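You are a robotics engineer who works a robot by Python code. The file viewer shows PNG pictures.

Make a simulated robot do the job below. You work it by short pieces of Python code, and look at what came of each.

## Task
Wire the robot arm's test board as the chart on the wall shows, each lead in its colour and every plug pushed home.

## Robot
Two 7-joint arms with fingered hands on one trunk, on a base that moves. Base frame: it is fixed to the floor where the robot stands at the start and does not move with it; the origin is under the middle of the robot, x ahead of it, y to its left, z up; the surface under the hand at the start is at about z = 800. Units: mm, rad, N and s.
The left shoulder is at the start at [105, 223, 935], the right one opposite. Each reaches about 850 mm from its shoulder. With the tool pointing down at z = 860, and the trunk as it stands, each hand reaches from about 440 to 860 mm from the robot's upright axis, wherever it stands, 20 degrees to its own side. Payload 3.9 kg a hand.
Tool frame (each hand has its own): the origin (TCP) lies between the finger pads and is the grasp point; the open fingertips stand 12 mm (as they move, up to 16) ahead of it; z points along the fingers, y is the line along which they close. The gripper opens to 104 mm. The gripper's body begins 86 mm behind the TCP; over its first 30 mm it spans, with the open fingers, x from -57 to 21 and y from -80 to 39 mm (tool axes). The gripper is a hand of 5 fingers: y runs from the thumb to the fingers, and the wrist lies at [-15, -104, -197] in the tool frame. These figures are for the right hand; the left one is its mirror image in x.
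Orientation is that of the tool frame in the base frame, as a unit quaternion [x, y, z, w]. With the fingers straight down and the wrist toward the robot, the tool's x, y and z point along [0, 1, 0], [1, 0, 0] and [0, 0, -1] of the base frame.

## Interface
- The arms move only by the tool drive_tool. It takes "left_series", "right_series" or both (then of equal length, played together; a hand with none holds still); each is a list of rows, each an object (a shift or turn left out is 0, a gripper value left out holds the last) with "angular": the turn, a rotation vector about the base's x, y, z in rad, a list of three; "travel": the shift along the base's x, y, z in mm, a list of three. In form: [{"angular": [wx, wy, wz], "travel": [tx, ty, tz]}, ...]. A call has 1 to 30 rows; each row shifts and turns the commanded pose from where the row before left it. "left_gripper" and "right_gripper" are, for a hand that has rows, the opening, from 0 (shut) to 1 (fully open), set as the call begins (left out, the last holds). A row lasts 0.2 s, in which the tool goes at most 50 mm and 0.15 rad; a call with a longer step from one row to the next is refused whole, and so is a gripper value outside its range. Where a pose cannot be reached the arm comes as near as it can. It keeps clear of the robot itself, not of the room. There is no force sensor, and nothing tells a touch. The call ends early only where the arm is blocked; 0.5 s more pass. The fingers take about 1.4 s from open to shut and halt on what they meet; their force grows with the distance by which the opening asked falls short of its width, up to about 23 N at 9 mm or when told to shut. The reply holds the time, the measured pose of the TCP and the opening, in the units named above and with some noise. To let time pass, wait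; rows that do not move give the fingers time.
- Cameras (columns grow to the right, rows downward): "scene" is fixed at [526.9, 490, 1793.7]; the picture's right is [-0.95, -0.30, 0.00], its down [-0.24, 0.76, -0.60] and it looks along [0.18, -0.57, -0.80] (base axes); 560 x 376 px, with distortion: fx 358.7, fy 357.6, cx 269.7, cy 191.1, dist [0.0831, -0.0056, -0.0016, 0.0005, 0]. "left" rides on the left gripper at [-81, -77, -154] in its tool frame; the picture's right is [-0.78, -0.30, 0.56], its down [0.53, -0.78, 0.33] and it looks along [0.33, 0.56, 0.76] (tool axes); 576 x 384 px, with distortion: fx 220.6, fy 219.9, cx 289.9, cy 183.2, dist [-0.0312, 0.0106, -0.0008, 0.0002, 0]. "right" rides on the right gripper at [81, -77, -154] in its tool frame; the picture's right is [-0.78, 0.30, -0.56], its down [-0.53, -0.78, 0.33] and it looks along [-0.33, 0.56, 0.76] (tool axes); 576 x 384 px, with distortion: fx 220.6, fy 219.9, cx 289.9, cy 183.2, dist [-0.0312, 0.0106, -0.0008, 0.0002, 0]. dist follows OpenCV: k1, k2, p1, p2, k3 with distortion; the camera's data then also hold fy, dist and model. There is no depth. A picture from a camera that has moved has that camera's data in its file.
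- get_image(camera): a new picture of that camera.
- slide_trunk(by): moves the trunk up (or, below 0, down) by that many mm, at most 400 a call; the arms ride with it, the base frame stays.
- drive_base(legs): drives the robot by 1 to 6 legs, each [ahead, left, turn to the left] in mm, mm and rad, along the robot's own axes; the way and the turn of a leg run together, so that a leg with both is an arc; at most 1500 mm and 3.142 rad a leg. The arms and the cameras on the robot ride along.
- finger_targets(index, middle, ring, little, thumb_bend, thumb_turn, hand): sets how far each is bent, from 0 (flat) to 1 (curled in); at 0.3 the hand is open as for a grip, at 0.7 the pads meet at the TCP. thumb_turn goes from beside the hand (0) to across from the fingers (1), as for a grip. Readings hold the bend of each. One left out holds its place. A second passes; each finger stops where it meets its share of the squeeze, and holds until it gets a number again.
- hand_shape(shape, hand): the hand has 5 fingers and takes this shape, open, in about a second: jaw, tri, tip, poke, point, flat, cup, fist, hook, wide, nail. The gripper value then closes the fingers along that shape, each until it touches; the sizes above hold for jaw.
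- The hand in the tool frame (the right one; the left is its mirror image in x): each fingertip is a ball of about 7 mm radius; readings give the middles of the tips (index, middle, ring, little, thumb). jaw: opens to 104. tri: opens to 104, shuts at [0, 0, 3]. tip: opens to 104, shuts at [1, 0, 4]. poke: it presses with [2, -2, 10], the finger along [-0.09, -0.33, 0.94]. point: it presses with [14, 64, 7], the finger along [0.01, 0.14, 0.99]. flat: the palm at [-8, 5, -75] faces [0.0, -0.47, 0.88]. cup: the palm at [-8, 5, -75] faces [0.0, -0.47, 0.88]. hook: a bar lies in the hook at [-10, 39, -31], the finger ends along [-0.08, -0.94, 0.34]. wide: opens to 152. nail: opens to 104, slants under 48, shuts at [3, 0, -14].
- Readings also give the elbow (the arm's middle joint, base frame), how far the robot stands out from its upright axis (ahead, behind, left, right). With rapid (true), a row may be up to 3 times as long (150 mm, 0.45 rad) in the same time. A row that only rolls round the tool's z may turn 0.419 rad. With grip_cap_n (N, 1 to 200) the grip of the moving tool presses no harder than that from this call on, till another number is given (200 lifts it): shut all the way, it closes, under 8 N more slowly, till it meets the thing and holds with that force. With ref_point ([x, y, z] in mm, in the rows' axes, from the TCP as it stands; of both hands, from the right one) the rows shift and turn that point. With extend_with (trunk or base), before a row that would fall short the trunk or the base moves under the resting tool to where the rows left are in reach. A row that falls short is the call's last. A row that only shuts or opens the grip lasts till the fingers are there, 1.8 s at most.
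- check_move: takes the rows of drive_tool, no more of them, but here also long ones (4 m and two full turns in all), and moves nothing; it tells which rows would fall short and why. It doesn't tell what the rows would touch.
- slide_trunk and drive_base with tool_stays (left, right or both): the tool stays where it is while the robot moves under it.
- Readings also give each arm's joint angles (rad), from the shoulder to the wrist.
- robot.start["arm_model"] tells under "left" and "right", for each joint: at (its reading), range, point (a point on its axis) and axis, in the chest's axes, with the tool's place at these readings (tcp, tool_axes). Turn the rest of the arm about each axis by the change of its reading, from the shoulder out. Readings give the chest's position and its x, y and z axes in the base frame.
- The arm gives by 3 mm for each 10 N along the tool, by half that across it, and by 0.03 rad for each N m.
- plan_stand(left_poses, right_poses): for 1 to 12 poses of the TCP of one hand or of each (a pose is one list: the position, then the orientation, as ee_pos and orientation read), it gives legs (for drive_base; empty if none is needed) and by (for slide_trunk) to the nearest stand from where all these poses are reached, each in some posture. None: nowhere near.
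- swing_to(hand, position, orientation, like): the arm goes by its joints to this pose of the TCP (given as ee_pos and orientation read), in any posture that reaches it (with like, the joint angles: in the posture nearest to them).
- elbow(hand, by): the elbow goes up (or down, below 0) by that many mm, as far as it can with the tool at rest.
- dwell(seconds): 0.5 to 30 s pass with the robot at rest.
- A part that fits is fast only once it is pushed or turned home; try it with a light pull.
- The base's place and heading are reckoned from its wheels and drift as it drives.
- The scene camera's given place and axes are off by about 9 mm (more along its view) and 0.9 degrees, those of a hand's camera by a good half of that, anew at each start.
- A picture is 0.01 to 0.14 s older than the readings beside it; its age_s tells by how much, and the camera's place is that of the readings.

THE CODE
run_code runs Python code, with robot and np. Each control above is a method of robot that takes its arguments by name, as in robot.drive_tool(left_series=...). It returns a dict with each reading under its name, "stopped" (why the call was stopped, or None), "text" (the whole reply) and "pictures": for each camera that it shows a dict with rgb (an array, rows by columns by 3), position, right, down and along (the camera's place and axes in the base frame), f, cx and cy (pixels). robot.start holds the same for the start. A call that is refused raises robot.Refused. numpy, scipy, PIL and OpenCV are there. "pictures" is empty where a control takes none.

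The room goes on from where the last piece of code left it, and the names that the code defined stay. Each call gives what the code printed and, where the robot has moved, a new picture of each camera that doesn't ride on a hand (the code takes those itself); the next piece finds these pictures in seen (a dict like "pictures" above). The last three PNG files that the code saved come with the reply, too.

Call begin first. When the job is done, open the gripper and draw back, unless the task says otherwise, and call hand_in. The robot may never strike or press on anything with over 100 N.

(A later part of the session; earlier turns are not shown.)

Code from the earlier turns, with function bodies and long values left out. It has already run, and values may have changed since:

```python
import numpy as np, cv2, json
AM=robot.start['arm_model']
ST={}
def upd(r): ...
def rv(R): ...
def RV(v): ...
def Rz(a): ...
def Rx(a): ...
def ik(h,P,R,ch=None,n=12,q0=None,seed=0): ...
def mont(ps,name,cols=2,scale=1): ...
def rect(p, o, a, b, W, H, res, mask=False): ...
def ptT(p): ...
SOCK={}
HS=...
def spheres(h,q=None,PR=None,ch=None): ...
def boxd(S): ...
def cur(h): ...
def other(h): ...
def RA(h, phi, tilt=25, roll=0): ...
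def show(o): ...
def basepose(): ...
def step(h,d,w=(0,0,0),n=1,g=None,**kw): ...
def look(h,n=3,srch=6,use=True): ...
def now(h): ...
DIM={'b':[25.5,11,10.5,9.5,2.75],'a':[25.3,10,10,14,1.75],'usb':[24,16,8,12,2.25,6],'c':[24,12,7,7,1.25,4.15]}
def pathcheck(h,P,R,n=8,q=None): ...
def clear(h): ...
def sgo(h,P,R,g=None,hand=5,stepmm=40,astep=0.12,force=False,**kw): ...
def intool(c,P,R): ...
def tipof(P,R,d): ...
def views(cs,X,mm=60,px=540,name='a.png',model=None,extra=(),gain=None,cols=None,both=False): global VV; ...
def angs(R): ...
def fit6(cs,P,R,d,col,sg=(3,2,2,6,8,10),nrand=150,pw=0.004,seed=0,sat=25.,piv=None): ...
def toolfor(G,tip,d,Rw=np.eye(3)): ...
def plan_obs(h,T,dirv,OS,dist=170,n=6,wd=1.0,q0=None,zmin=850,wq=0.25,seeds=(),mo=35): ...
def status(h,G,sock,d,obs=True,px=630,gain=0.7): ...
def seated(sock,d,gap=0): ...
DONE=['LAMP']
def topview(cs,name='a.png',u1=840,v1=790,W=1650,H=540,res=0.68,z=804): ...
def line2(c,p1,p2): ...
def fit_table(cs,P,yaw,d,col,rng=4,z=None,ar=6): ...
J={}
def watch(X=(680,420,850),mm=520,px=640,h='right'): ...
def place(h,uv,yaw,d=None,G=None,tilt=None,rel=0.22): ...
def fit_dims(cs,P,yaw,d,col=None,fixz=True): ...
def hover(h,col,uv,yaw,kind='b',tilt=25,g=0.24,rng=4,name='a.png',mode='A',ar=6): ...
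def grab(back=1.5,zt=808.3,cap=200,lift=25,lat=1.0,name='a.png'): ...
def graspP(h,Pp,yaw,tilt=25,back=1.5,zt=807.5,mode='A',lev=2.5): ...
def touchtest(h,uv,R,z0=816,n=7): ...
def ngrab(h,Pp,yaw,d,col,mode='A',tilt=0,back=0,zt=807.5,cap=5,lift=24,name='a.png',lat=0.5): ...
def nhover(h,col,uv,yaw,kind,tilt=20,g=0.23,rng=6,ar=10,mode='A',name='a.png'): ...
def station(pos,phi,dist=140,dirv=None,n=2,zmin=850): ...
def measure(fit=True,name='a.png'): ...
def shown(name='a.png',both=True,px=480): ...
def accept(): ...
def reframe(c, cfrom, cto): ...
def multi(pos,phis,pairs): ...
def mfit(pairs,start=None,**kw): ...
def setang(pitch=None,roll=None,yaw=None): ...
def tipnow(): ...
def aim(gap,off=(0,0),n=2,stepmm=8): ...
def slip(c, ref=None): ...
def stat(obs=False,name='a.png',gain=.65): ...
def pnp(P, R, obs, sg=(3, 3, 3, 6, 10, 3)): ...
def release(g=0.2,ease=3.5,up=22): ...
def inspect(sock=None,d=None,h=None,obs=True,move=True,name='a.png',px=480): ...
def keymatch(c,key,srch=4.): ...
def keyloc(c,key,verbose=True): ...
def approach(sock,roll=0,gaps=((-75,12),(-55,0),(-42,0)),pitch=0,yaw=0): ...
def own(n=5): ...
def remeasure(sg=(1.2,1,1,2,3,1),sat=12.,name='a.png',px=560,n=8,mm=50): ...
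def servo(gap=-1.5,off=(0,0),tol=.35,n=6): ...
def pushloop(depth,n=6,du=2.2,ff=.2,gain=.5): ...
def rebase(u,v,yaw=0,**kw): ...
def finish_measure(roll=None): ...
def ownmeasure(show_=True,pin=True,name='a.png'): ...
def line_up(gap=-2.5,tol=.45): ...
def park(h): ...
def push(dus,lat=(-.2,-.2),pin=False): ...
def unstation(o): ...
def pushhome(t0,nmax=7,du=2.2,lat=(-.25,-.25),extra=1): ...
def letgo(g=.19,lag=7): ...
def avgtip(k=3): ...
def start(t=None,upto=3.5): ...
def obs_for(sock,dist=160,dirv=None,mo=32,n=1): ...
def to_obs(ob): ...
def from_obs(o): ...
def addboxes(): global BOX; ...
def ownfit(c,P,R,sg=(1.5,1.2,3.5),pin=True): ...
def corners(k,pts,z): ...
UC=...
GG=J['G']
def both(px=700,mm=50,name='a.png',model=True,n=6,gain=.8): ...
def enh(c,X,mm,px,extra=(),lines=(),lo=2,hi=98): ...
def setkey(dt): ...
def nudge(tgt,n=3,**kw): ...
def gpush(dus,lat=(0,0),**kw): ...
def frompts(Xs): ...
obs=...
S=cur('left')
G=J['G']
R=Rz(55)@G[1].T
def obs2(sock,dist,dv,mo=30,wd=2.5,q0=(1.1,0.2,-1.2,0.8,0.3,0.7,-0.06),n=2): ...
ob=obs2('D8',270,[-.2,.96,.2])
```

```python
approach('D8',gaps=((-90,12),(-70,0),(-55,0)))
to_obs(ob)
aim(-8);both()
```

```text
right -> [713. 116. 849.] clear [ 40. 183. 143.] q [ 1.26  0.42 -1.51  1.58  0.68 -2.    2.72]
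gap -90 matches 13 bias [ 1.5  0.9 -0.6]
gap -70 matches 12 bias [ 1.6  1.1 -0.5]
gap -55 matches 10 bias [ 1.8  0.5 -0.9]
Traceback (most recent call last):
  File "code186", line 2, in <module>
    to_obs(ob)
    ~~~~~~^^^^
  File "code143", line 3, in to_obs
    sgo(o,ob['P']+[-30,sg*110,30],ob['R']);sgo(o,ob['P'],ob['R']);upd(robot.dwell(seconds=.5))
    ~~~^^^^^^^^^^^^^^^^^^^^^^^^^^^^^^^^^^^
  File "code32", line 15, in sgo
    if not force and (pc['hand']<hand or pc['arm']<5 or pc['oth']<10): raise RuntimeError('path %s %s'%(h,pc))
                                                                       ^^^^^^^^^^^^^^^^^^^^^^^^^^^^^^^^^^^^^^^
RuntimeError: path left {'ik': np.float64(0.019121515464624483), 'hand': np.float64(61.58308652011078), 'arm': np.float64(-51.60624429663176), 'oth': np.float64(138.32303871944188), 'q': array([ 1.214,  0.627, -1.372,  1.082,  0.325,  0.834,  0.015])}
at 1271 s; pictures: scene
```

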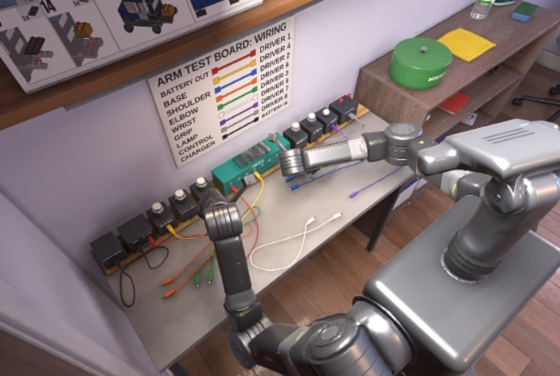

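```python
def pathchain(h,wps,n=6):
    q=np.array(ST[h+'_joint angles']);out=[]
    for P,R in wps:
        pc=pathcheck(h,P,R,n=n,q=q);q=pc['q'];out.append([pc['ik'],pc['hand'],pc['arm'],pc['oth']])
    return np.round(out,0),q.round(2)
p,R=now('left');Rm=RV(rv(ob['R']@R.T)/2)@R
for wps in ([([800,380,1020],R),([850,340,1020],Rm),(ob['P']+[0,25,15],ob['R']),(ob['P'],ob['R'])],
            [([830,400,1000],R),([870,380,1010],Rm),(ob['P']+[0,40,15],ob['R']),(ob['P'],ob['R'])]):
    print(*pathchain('left',wps))
```

```text
[[  0.  95.  79. 120.]
 [  0.  64.  77.  55.]
 [  0.  32.  28.  57.]
 [  0.  30.  86.  63.]] [ 1.2   0.29 -1.34  0.79  0.28  0.82 -0.04]
[[  0.  65.  77. 136.]
 [  0.  44.  65.  90.]
 [  0.  32.   9.  92.]
 [  0.  30.  79.  63.]] [ 1.25  0.3  -1.5   0.79  0.47  0.84 -0.12]
at 1271 s; pictures: none, as the robot has not moved
```

```python
Rq=RV(rv(ob['R']@R.T)*.75)@R
for P_,R_ in [([800,380,1020],R),([850,340,1020],Rm),([872,310,1020],Rq),(ob['P']+[0,12,12],ob['R']),(ob['P'],ob['R'])]:
    sgo('left',P_,R_,astep=.09);print(ptT(ST['left_elbow']).round())
aim(-8);both()
```

```text
left -> [ 801.  380. 1020.] clear [ 96. 113. 121.] q [ 0.97  0.21 -0.39  1.6   0.5  -1.57  0.85]
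[481. 582. 988.]
left -> [ 850.  340. 1020.] clear [65. 66. 55.] q [ 0.83  0.37 -0.64  1.6   0.47 -0.54  0.2 ]
[444. 629. 956.]
left -> [ 873.  310. 1020.] clear [49. 35. 70.] q [ 1.08  0.49 -1.12  1.32  0.59  0.15 -0.01]
[ 472.  654. 1021.]
left -> [ 883.  291. 1013.] clear [32. 87. 73.] q [ 1.22  0.35 -1.37  0.86  0.32  0.79 -0.04]
[ 506.  614. 1048.]
left -> [ 884.  279. 1002.] clear [31. 91. 62.] q [ 1.21  0.31 -1.36  0.82  0.31  0.8  -0.06]
[ 504.  602. 1041.]
tip [-8.4  0.6  0.4]
keyloc 7 shift [ 0.01 -0.4   0.47] res [0.09 0.17]
matches 58 0 tip-sock [-8.43  0.17  0.84] [ 0.   0.  -0.1] w 8.7 tips u [-31.  -31.7]
at 1285 s; pictures: scene, a.png
```

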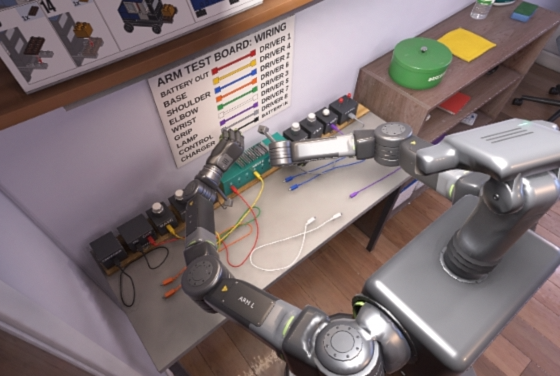

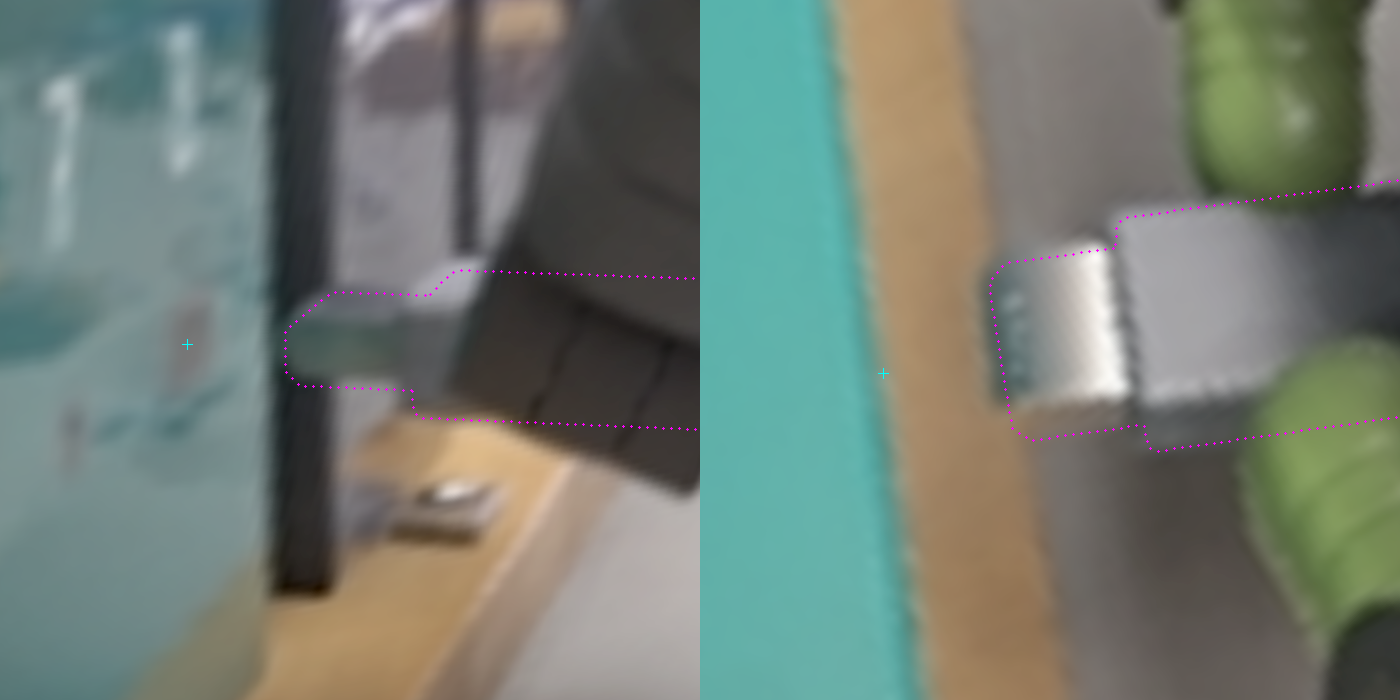

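```python
def brackets(c,vs,name='b.png'):
    ims=[]
    for v in vs:
        im=rect(c,[835,v+15,815.3],[0,-1,0],[-1,0,0],500,500,.06).copy()
        for dv in(-7.3,0,7.3):
            x=int((15-dv)/.06)
            for y in range(0,500,12): cv2.circle(im,(x,y),1,(255,0,255),-1)
        y=int((835-820.5)/.06)
        for x in range(0,500,12): cv2.circle(im,(x,y),1,(255,0,255),-1)
        ims.append(im)
    mont(ims,name,len(ims))
print(J['cH']['position']);brackets(J['cH'],[227.9,33.4,-41.4])
```

```text
[ 826.899  201.682 1013.441]
at 1285 s; pictures: b.png
```

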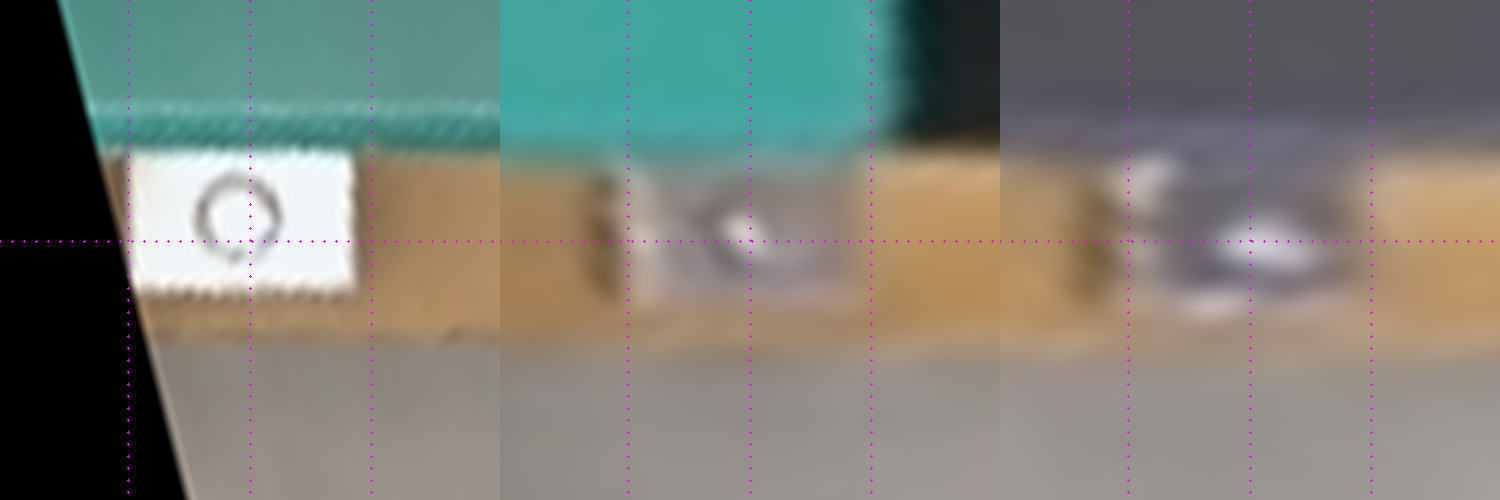

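```python
J['Pf']=J['Pf']+[.3,0,.8];accept();setkey([0,-.5,0]);both()
nudge([-2,0,0],n=4)
```

```text
keyloc 9 shift [ 0.02 -0.31  0.35] res [0.01 0.02]
matches 58 0 tip-sock [-8.13 -0.34  1.64] [ 0.   0.  -0.1] w 8.7 tips u [-31.  -31.7]
keyloc 8 shift [-0.03  0.2   0.79] res [0.12 0.27]
matches 56 0 tip-sock [-1.93 -0.49  0.35] [0.1 0.1 0. ] w 8.7 tips u [-24.8 -25.5]
at 1287 s; pictures: scene, a.png
```

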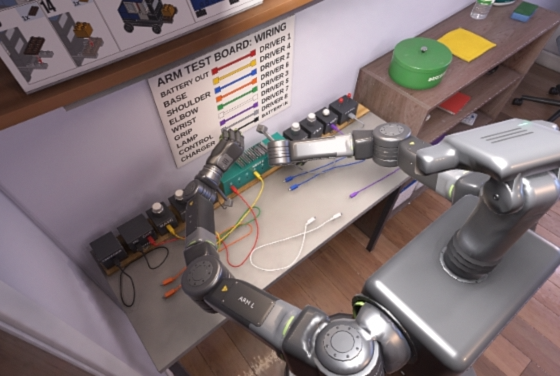

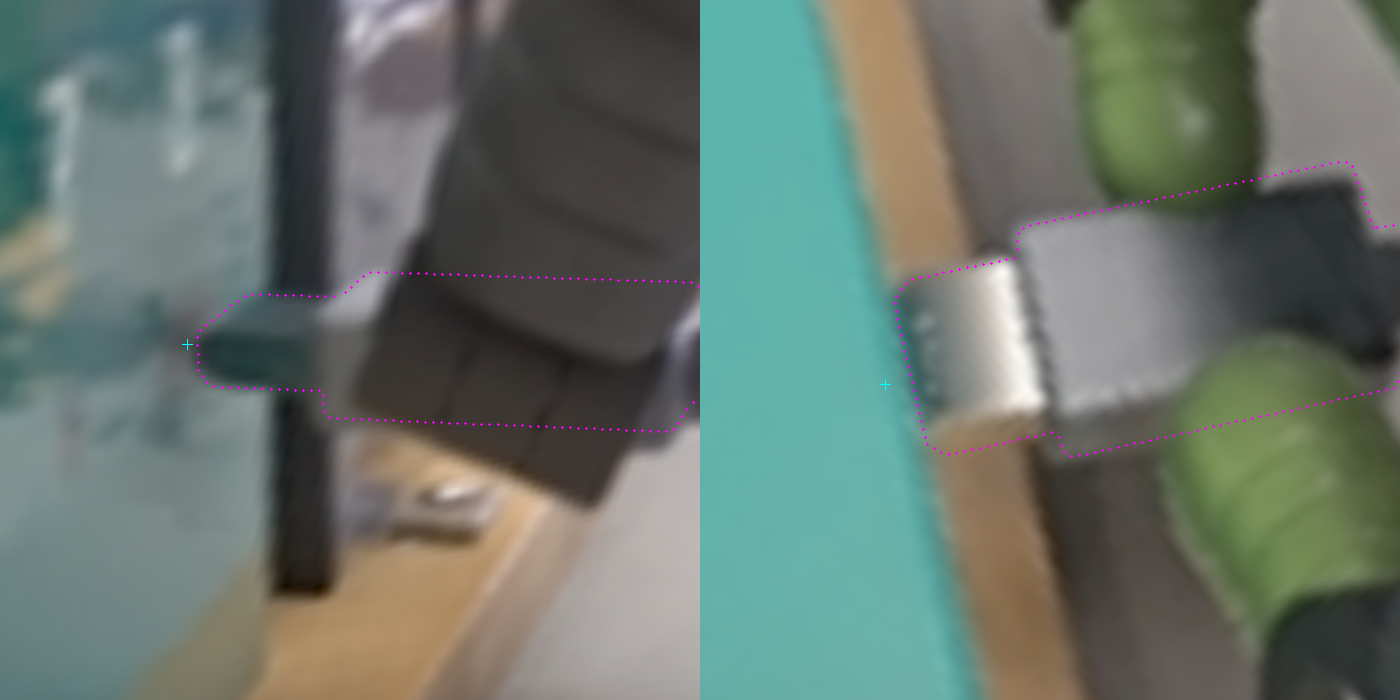

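```python
step('right',[2,.4,-.2],n=3);gpush([2,2.2],model=False)
```

```text
keyloc 8 shift [-0.05  0.78 -0.03] res [0.16 0.61]
matches 56 0 tip-sock [ 2.62 -0.55 -0.87] [-0. -0.  0.] w 8.8 tips u [-20.3 -21. ]
keyloc 8 shift [-0.04  0.2   0.32] res [0.18 0.53]
matches 53 0 tip-sock [ 3.64 -0.71 -0.65] [-0.   0.1  0. ] w 8.8 tips u [-19.3 -20. ]
at 1290 s; pictures: scene, a.png
```

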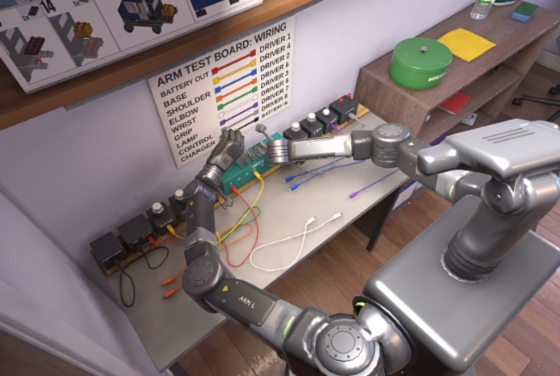

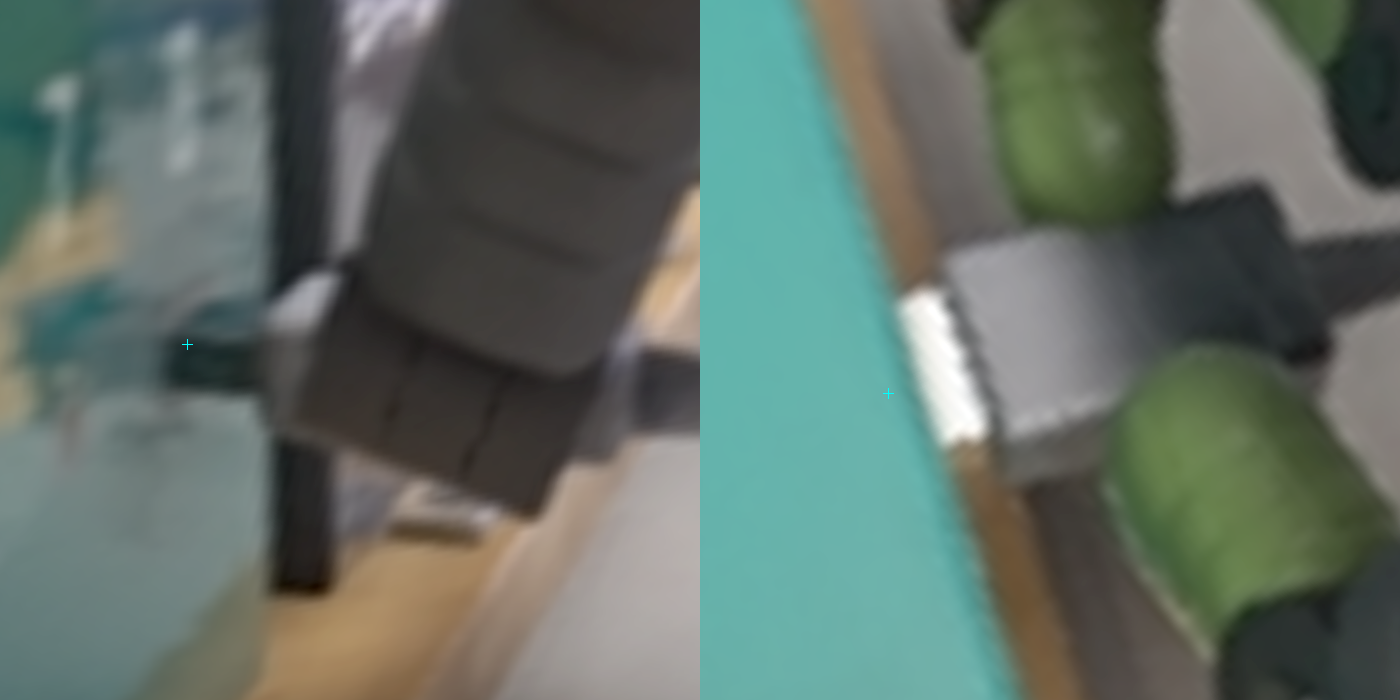

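```python
gpush([2.2,2.2,2.2],lat=(-.2,0),model=False)
```

```text
keyloc 8 shift [-0.05 -1.11  0.66] res [0.26 0.68]
matches 56 0 tip-sock [ 5.61 -0.68 -1.  ] [ 0.  0. -0.] w 8.9 tips u [-17.3 -20.1]
keyloc 8 shift [-0.04  0.03  0.15] res [0.16 0.47]
matches 53 0 tip-sock [ 5.75 -0.9  -0.67] [-0.   0.1 -0.1] w 8.8 tips u [-16.6 -20.2]
keyloc 8 shift [-0.04 -0.51 -0.07] res [0.16 0.43]
matches 51 0 tip-sock [ 7.51 -0.51 -1.07] [-0.2  0.1 -0.1] w 9.0 tips u [-14.9 -18.4]
at 1294 s; pictures: scene, a.png
```

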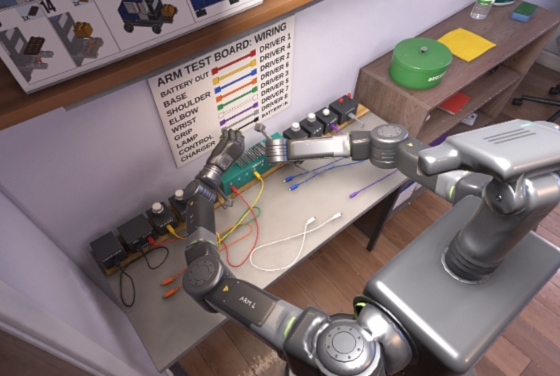

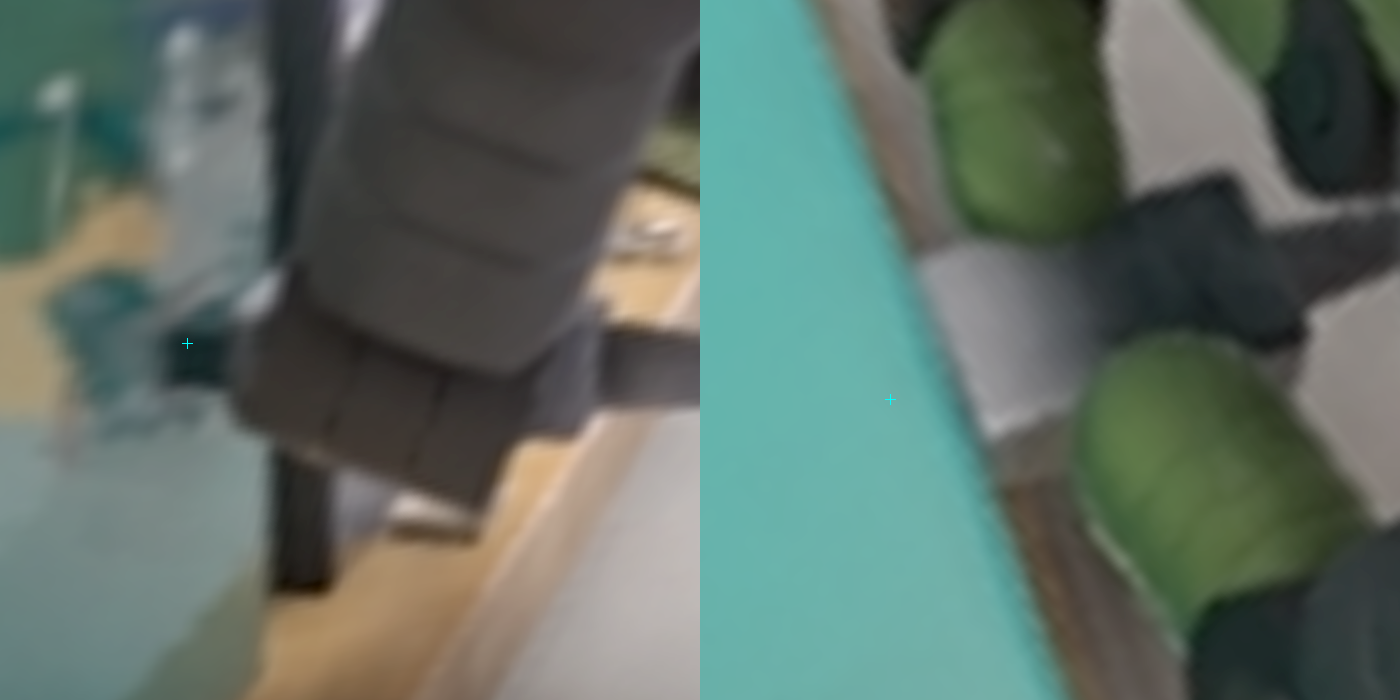

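```python
gpush([2.2,2.2],lat=(-.2,0),model=False)
```

```text
keyloc 8 shift [-0.04  0.25  0.47] res [0.19 0.42]
matches 53 0 tip-sock [10.22 -0.25 -0.39] [-0.2  0.1  0. ] w 9.0 tips u [-12.2 -15.7]
keyloc 8 shift [-0.05 -0.12  0.05] res [0.2  0.57]
matches 49 0 tip-sock [12.14  0.16 -0.83] [-0.1  0.  -0. ] w 9.3 tips u [-11.2 -12.1]
at 1297 s; pictures: scene, a.png
```

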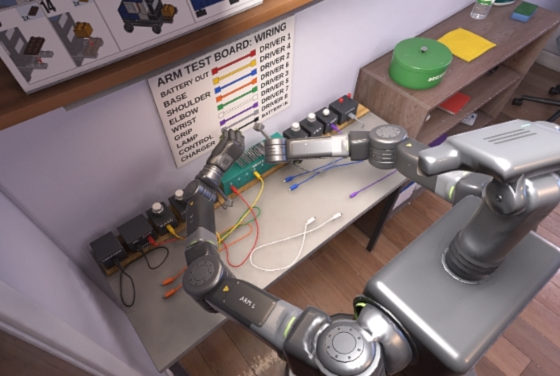

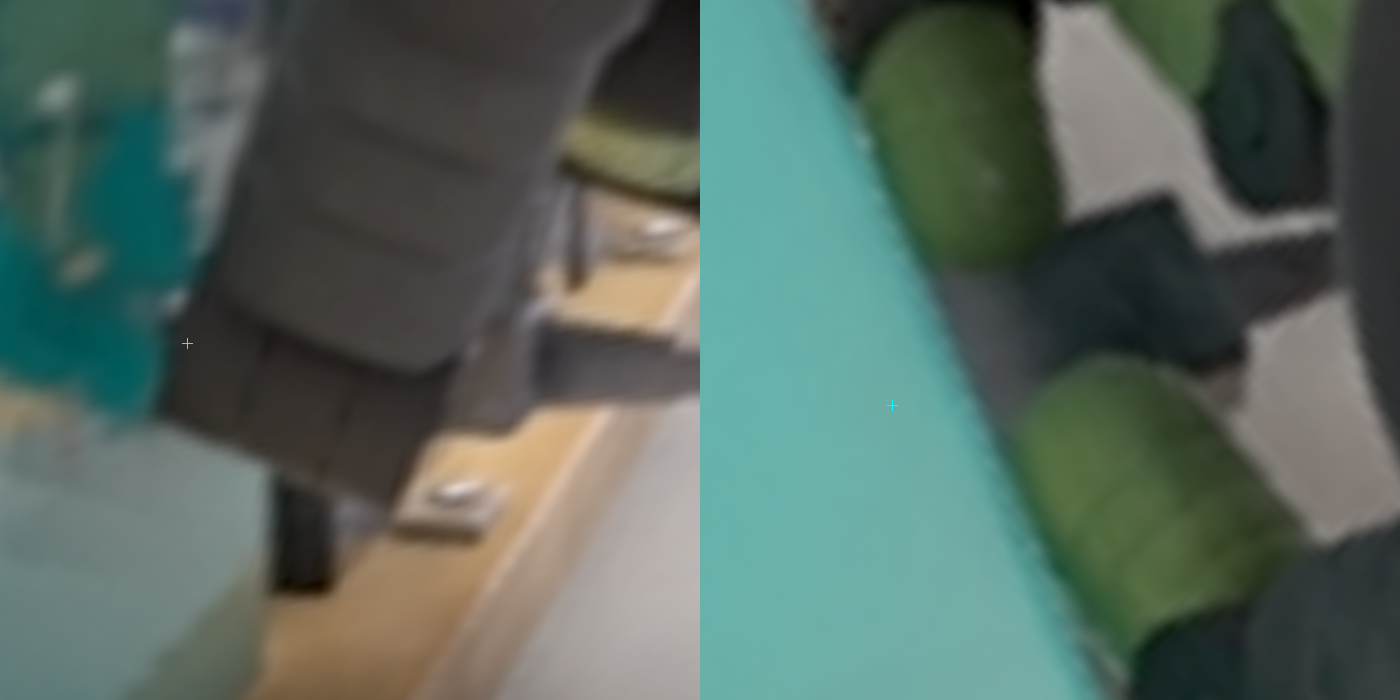

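```python
gpush([1.8],lat=(-.2,0),model=False,name='b.png')
step('right',[-2.5,-.4,.4],n=2);step('right',[-2.5,0,0],n=2);step('right',[0,0,0],g=.28);upd(robot.dwell(seconds=.5));step('right',[-6,0,22],n=4)
cs=inspect(obs=True)
```

```text
keyloc 8 shift [-0.05  0.06  0.09] res [0.3  0.59]
matches 53 0 tip-sock [12.51  0.2  -0.83] [-0.1  0.1 -0. ] w 9.4 tips u [-10.8 -11.7]
[62, 5]
at 1304 s; pictures: scene, b.png, a.png
```

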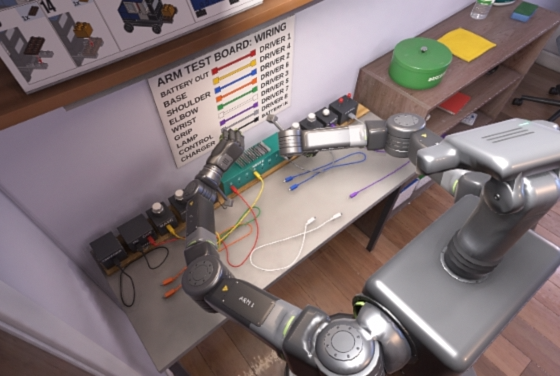

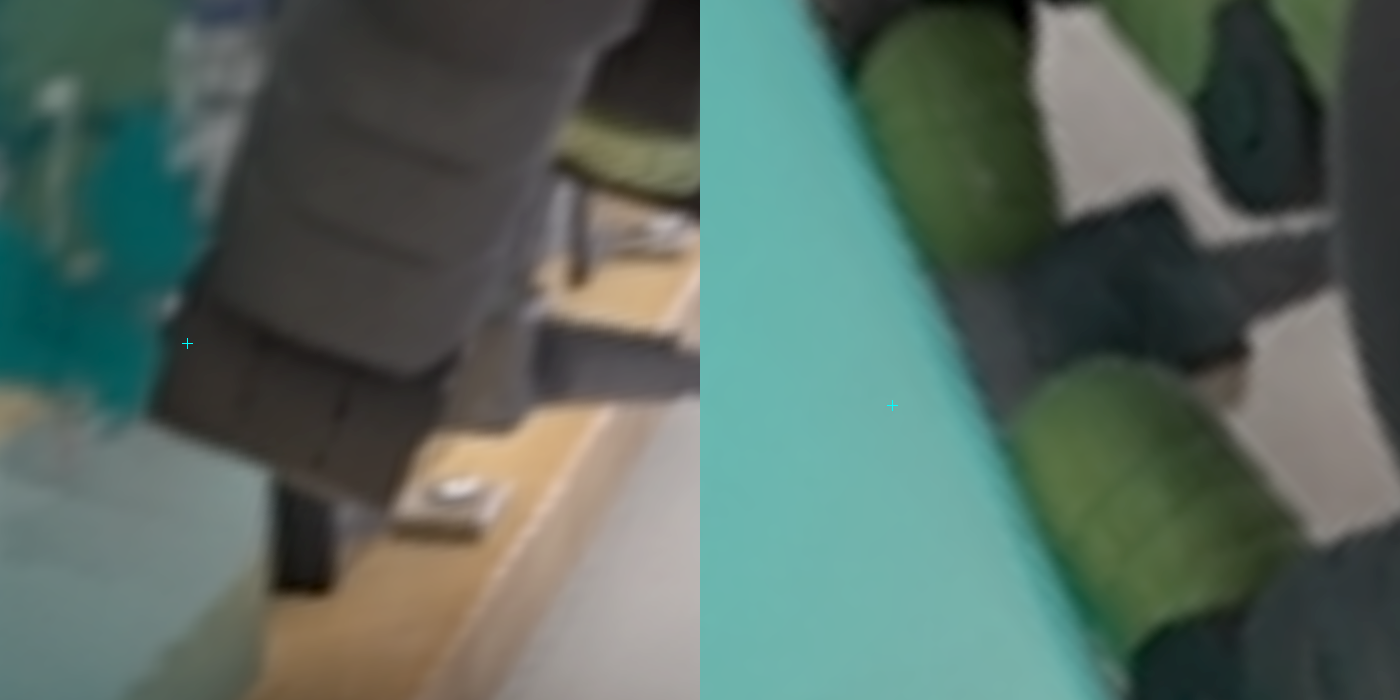

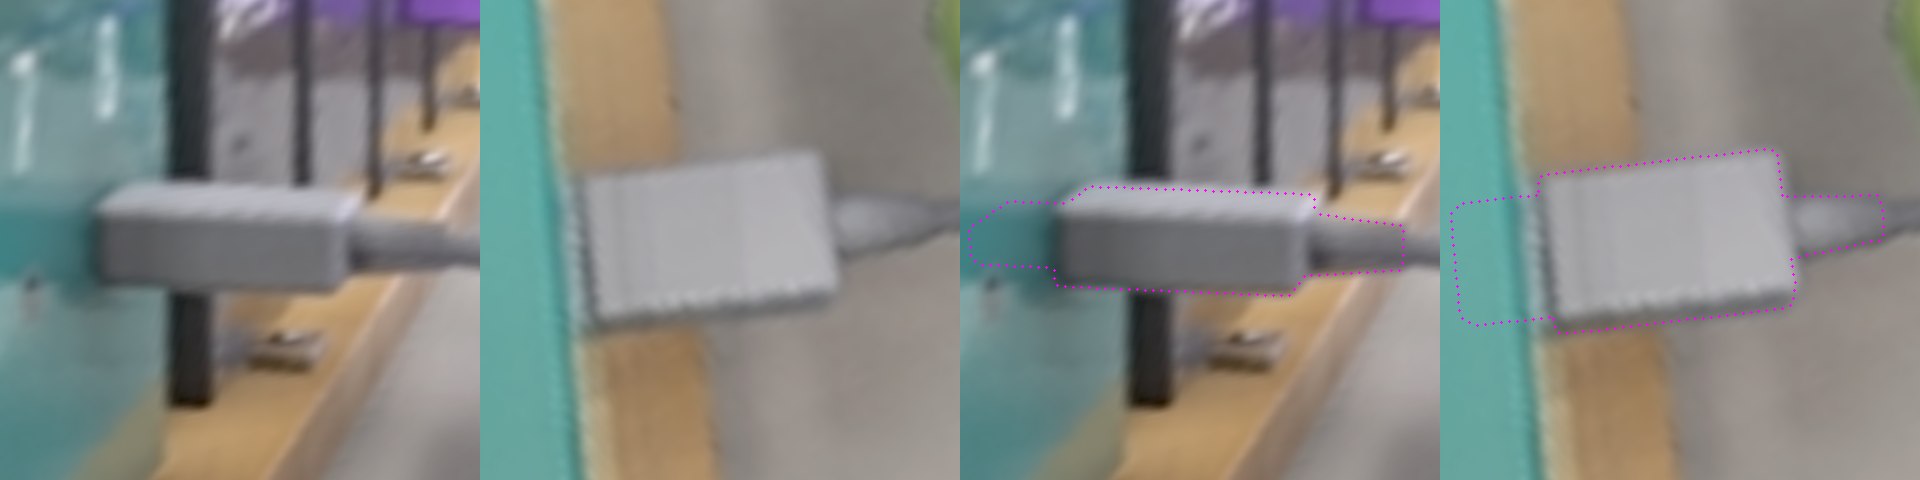

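```python
DONE.append('D8');addboxes()
p,R=now('right');sgo('right',[720,70,950],R);sgo('right',[690,-10,960],RA('right',75,28));upd(robot.hand_shape(shape='tip',hand='right'))
OBR=ob
def left_back(ob):
    R=RA('left',-80,28);Rm=RV(rv(ob['R']@R.T)/2)@R;Rq=RV(rv(ob['R']@R.T)*.75)@R;dv=np.array([0,ob['P'][1]-279,0])
    for P_,R_ in [(ob['P']+[0,12,12],ob['R']),([872,310,1020]+dv,Rq),([850,340,1020]+dv,Rm),([800,380,1020]+dv,R),([690,400,980]+dv,R)]:
        sgo('left',P_,R_,astep=.09)
    print(ptT(ST['left_elbow']).round())
left_back(ob)
cL=look('left',4);cR=look('right',4)
topview([cL,cR],v1=400,W=1500,H=800,res=.42);
```

```text
right -> [721.  71. 950.] clear [109. 225. 147.] q [ 1.55  0.56 -1.58  1.71  0.92 -2.02  2.69]
right -> [691. -10. 962.] clear [141. 263. 312.] q [ 1.59  1.34 -1.65  1.96  1.19 -0.74  1.21]
left -> [ 883.  293. 1012.] clear [ 32.  86. 329.] q [ 1.23  0.36 -1.36  0.87  0.31  0.78 -0.02]
left -> [ 872.  310. 1020.] clear [ 49.  40. 338.] q [ 1.06  0.48 -1.1   1.32  0.59  0.14 -0.02]
left -> [ 849.  340. 1021.] clear [ 66.  77. 306.] q [ 0.82  0.35 -0.6   1.6   0.49 -0.57  0.14]
left -> [ 800.  380. 1022.] clear [ 95. 117. 324.] q [ 0.98  0.2  -0.39  1.59  0.5  -1.58  0.86]
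left -> [690. 400. 980.] clear [147.  83. 326.] q [ 0.67  0.32 -0.34  2.07  0.5  -1.7   0.96]
[412. 615. 923.]
at 1328 s; pictures: scene, a.png
```

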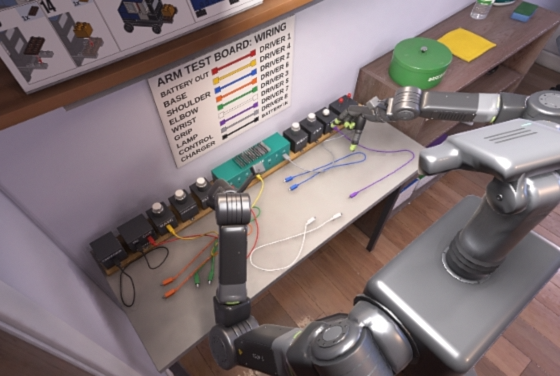

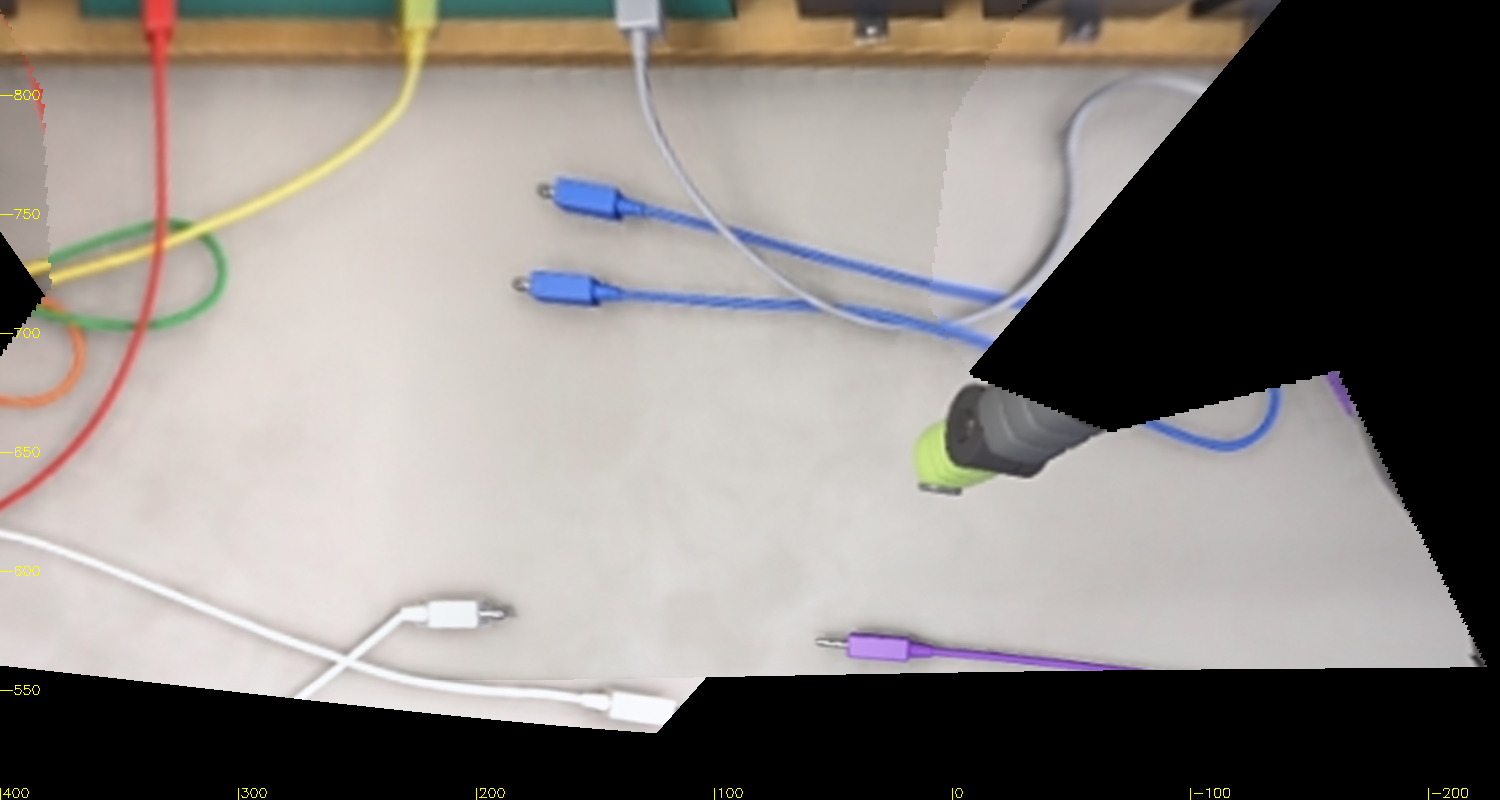

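```python
def Gnom(h):
    P,R=graspP(h,[0,0,805.1],0,25,2.5,811.8);return intool(dict(Pt=P,Rt=R),np.array([0,0,805.1]),np.eye(3))
print(np.round(AM['right']['range'],2).tolist());print(basepose())
Gn=Gnom('right');rg=np.array(AM['right']['range'])
for s in ('D6','D3','D2','ELBOW','SHOULDER'):
    for roll in (0,15,25,35,45):
        out=[]
        for gp in (-70,10):
            P,R=toolfor(Gn,SOCK[s]+[gp,-35,0],DIM['b'],Rx(roll));r=ik('right',P,R,n=3,q0=np.array([1.3,.2,-1.5,1.2,.6,-1.7,2.4]))
            out.append('none' if not r else '%.2f %s'%(r[0][0],r[0][1].round(1)))
        print(s,roll,out)
```

```text
[[-1.15, 2.97], [-0.4, 2.57], [-2.57, 2.57], [0.03, 2.51], [-2.86, 2.86], [-2.01, 2.01], [-3.0, 3.0]]
[188.492 296.543  -0.458]
D6 0 ['0.15 [ 0.6 -0.2 -0.4  1.5  2.3  1.9 -1.4]', '0.35 [ 1.5  0.2 -1.9  1.1 -2.2  1.7 -0.4]']
D6 15 ['0.16 [ 1.2  0.5 -1.4  1.6 -2.5  1.8 -0.3]', '0.34 [ 1.3  0.3 -1.4  1.2 -2.5  1.7 -0.5]']
D6 25 ['0.19 [ 1.   0.5 -1.1  1.7  0.6 -1.8  2.7]', '0.35 [ 1.1  0.3 -1.   1.3  0.6 -1.7  2.5]']
D6 35 ['0.30 [ 0.9  0.5 -0.9  1.7  0.6 -1.7  2.6]', '0.47 [ 1.1  0.4 -1.1  1.3  0.7 -1.5  2.5]']
D6 45 ['0.38 [ 0.8  0.6 -0.8  1.7  0.8 -1.6  2.6]', '0.50 [ 1.   0.5 -1.   1.3  0.8 -1.4  2.5]']
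D3 0 ['0.07 [ 1.4  0.  -1.7  1.3  0.8 -1.9  2.9]', '0.19 [ 1.2 -0.1 -1.3  0.8  0.4 -1.8  2.5]']
D3 15 ['0.17 [ 1.3  0.2 -1.5  1.5 -2.4  1.8 -0.2]', '0.36 [ 1.4  0.1 -1.5  1.  -2.4  1.6 -0.4]']
D3 25 ['0.32 [ 1.3  0.3 -1.5  1.5 -2.3  1.7 -0.1]', '0.42 [ 1.3  0.2 -1.4  1.1 -2.4  1.6 -0.4]']
D3 35 ['0.19 [ 0.9  0.3 -0.9  1.6  0.5 -1.8  2.7]', '0.41 [ 1.2  0.2 -1.1  1.2 -2.5  1.6 -0.5]']
D3 45 ['0.32 [ 0.8  0.3 -0.8  1.7  0.6 -1.7  2.7]', '0.44 [ 1.   0.2 -0.9  1.3  0.7 -1.5  2.6]']
D2 0 ['0.04 [ 1.3 -0.1 -1.6  1.2  0.7 -2.   2.9]', '0.16 [ 1.3 -0.2 -1.4  0.6  0.4 -1.8  2.5]']
D2 15 ['0.30 [ 1.5  0.1 -1.7  1.4 -2.2  1.7 -0.1]', '0.37 [ 1.4 -0.  -1.6  0.9 -2.3  1.6 -0.4]']
D2 25 ['0.27 [ 1.3  0.2 -1.4  1.5 -2.3  1.7 -0.2]', '0.40 [ 1.3  0.1 -1.3  1.1 -2.4  1.6 -0.4]']
D2 35 ['0.34 [ 1.1  0.3 -1.3  1.5 -2.4  1.7 -0.2]', '0.41 [ 1.2  0.1 -1.2  1.1 -2.5  1.5 -0.5]']
D2 45 ['0.30 [ 0.8  0.2 -0.8  1.6  0.5 -1.7  2.7]', '0.40 [ 1.   0.2 -0.9  1.2  0.6 -1.5  2.6]']
ELBOW 0 ['none', 'none']
ELBOW 15 ['0.13 [ 1.4 -0.3 -1.7  0.9 -2.2  1.7 -0.2]', 'none']
ELBOW 25 ['0.26 [ 1.5 -0.1 -1.7  1.1 -2.1  1.6 -0. ]', '0.06 [ 1.4 -0.3 -1.7  0.5 -2.1  1.4 -0.4]']
ELBOW 35 ['0.38 [ 1.4 -0.  -1.7  1.3 -2.1  1.5  0. ]', '0.23 [ 1.4 -0.2 -1.6  0.8 -2.1  1.3 -0.3]']
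ELBOW 45 ['0.48 [ 1.2  0.1 -1.4  1.4 -2.3  1.5 -0.1]', '0.31 [ 1.2 -0.1 -1.1  0.9 -2.4  1.4 -0.4]']
SHOULDER 0 ['none', 'none']
SHOULDER 15 ['none', 'none']
SHOULDER 25 ['none', 'none']
SHOULDER 35 ['0.13 [ 1.4 -0.3 -1.7  0.9 -2.1  1.4 -0. ]', 'none']
SHOULDER 45 ['0.24 [ 1.2 -0.2 -1.4  1.1 -2.4  1.5 -0.1]', '0.04 [ 1.4 -0.4 -1.7  0.5 -1.9  1.1 -0.4]']
at 1328 s; pictures: none, as the robot has not moved
```

```python
print(HS.round().tolist())
for tilt in (25,20):
    P,R=graspP('right',[756.5,153.5,805.1],80,tilt,2.5,811.5);S=spheres('right',PR=(P,R))
    B=np.array([[800.6,826,108,124,841.6,849.6],[790,800.6,113,119,842.5,849]])
    lo=B[:,0::2];hi=B[:,1::2];dd=np.maximum(lo[None]-S[:,None,:3],S[:,None,:3]-hi[None]);D=np.linalg.norm(np.maximum(dd,0),axis=2)-S[:,3:4]
    print(tilt,D.min(0).round(1),S[D.min(1).argmin()].round(),boxd(S)[:,:5].min(0).round())
cR=look('right',4);cL=look('left',4);views([cL,cR],[740,140,810],mm=160,px=700)
```

```text
[[0.0, 12.0, 3.0, 8.0], [0.0, 20.0, -8.0, 8.0], [0.0, 28.0, -35.0, 9.0], [3.0, 30.0, -60.0, 10.0], [3.0, 28.0, -85.0, 14.0], [0.0, -13.0, 3.0, 8.0], [0.0, -25.0, -15.0, 9.0], [0.0, -33.0, -48.0, 11.0], [0.0, -31.0, -75.0, 15.0], [-12.0, 15.0, -32.0, 11.0], [-28.0, 12.0, -38.0, 11.0], [-43.0, 8.0, -45.0, 11.0], [-12.0, 32.0, -50.0, 10.0], [-28.0, 30.0, -55.0, 10.0], [-45.0, 25.0, -60.0, 10.0], [-5.0, 5.0, -95.0, 24.0], [-35.0, 5.0, -90.0, 22.0], [-17.0, -25.0, -110.0, 38.0], [-15.0, -60.0, -140.0, 42.0], [-15.0, -104.0, -197.0, 60.0], [86.0, -85.0, -166.0, 26.0], [45.0, -80.0, -160.0, 15.0]]
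25 [11.4  2.1] [780. 113. 856.  10.] [ 4. 24. 35. 69. 35.]
20 [11.9  3.5] [781. 117. 859.  10.] [ 4. 24. 35. 65. 35.]
at 1330 s; pictures: a.png
```

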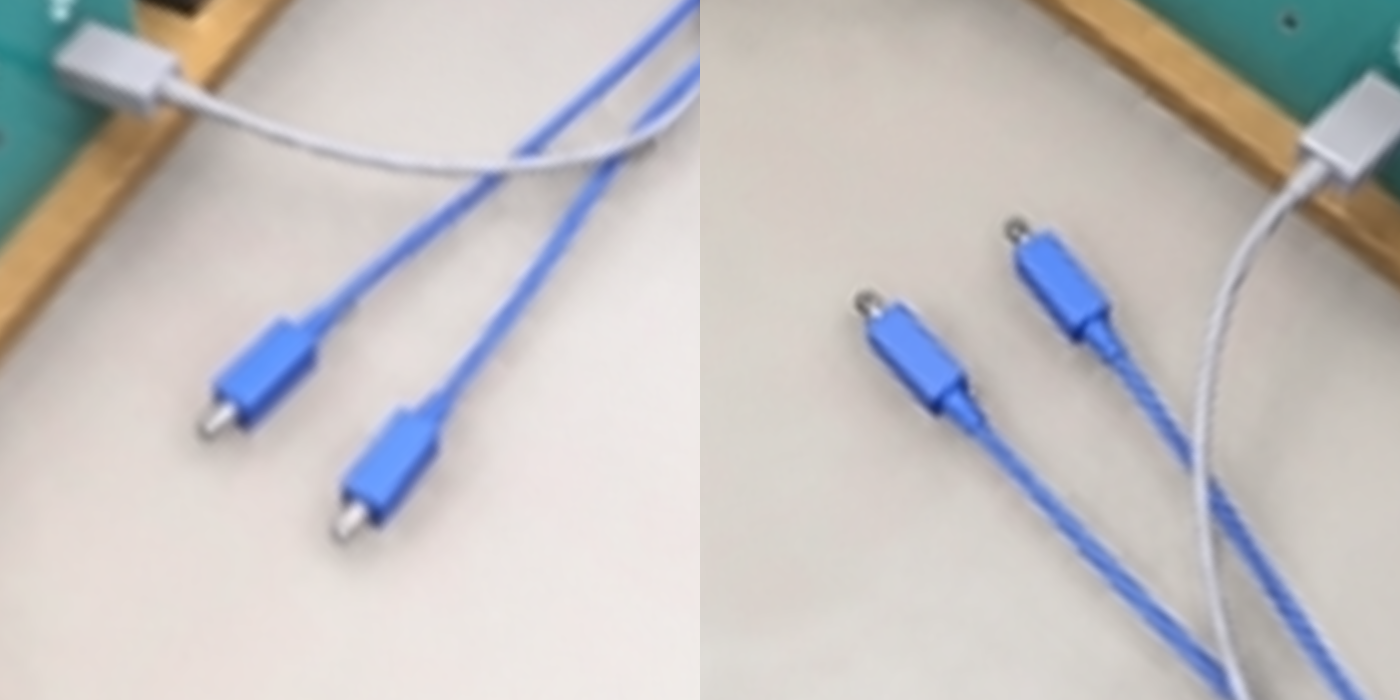

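```python
sgo('right',[680,60,975],RA('right',85,28))
rebase(187,75)
sgo('left',[700,260,930],RA('left',-100,5))
hover('left','blue',(756.5,153.5),80,tilt=0,mode='B',rng=4)
```

```text
right -> [681.  61. 975.] clear [151. 254. 269.] q [ 1.59  1.23 -1.61  2.01  1.23 -0.77  1.15]
reloc [70, 46] shift [2.656 5.453] mrad 1.9 med 0.04
reloc [70, 46] shift [-0.041 -0.022] mrad 0.1 med 0.04
base [186.364  68.294  -0.687]
clear [148.  83. 269.] [147. 203. 269.]
left -> [700. 260. 929.] clear [ 94. 112. 313.] q [ 0.7   0.54 -0.42  1.93  0.66 -1.61  0.46]
left -> [762. 192. 876.] clear [ 38.  91. 256.] q [ 0.78  0.34 -0.61  1.65  0.4  -1.44  0.47]
plug [756.1 151.6] yaw 77.3 score 0.62
matches 23 20 bias [-0.2 -0.4  0.9] clear [ 23.  84. 241.]
at 1345 s; pictures: scene, a.png
```

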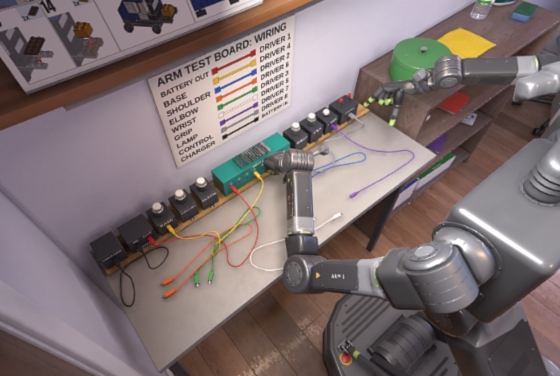

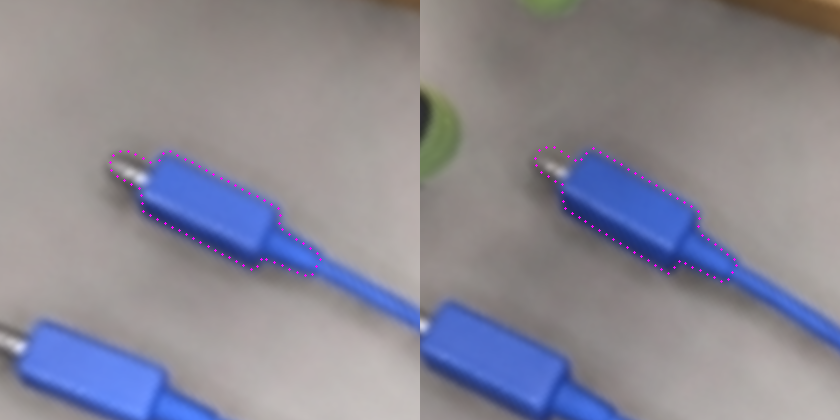

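```python
grab(back=0,zt=809.3)
G=J['G']
for y in (0,-8,-15):
    R=Rz(y)@G[1].T;P=np.array([690,240,805.1])-R@G[0];print(y,{k:np.round(v,2) for k,v in pathcheck('left',P+[0,0,22],R).items()})
```

```text
tips [[775.0, 145.6, 812.0], [736.3, 155.6, 811.1]]
width 2.5 [-1.8, 6.1, 4.1] [-0.1, -13.4, 3.5]
0 {'ik': np.float64(0.0), 'hand': np.float64(24.97), 'arm': np.float64(85.63), 'oth': np.float64(247.97), 'q': array([ 0.82,  0.53, -0.61,  1.36,  1.43, -1.52, -1.12])}
-8 {'ik': np.float64(0.01), 'hand': np.float64(24.97), 'arm': np.float64(86.1), 'oth': np.float64(250.12), 'q': array([ 0.87,  0.51, -0.64,  1.28,  1.46, -1.59, -1.26])}
-15 {'ik': np.float64(0.01), 'hand': np.float64(24.97), 'arm': np.float64(86.48), 'oth': np.float64(252.01), 'q': array([ 0.93,  0.5 , -0.7 ,  1.21,  1.52, -1.63, -1.37])}
at 1354 s; pictures: scene, a.png
```

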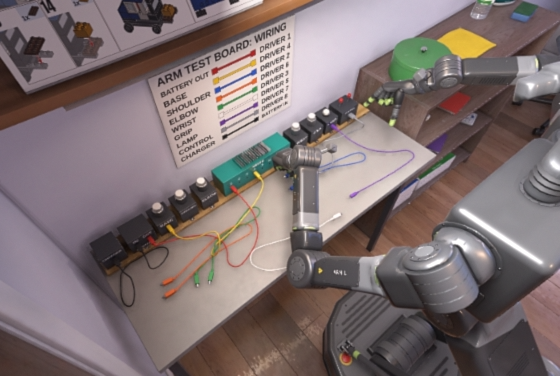

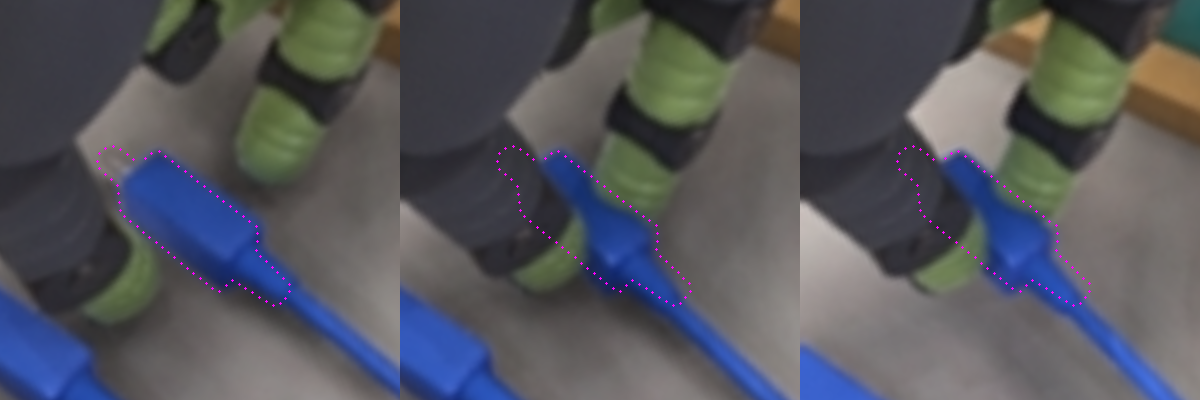

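```python
place('left',(690,240),-18)
p,R=now('left');sgo('left',[680,300,900],RA('left',-110,10));c=look('left',4);cR=look('right',4)
topview([c,cR],v1=400,W=1300,H=700,res=.42);
```

```text
left -> [689. 238. 835.] clear [ 25. 131. 356.] q [ 0.94  0.48 -0.7   1.18  1.51 -1.67 -1.42]
left -> [679. 300. 900.] clear [ 90. 161. 389.] q [ 0.62  0.81 -0.45  1.89  1.01 -1.31  0.3 ]
at 1373 s; pictures: scene, a.png
```

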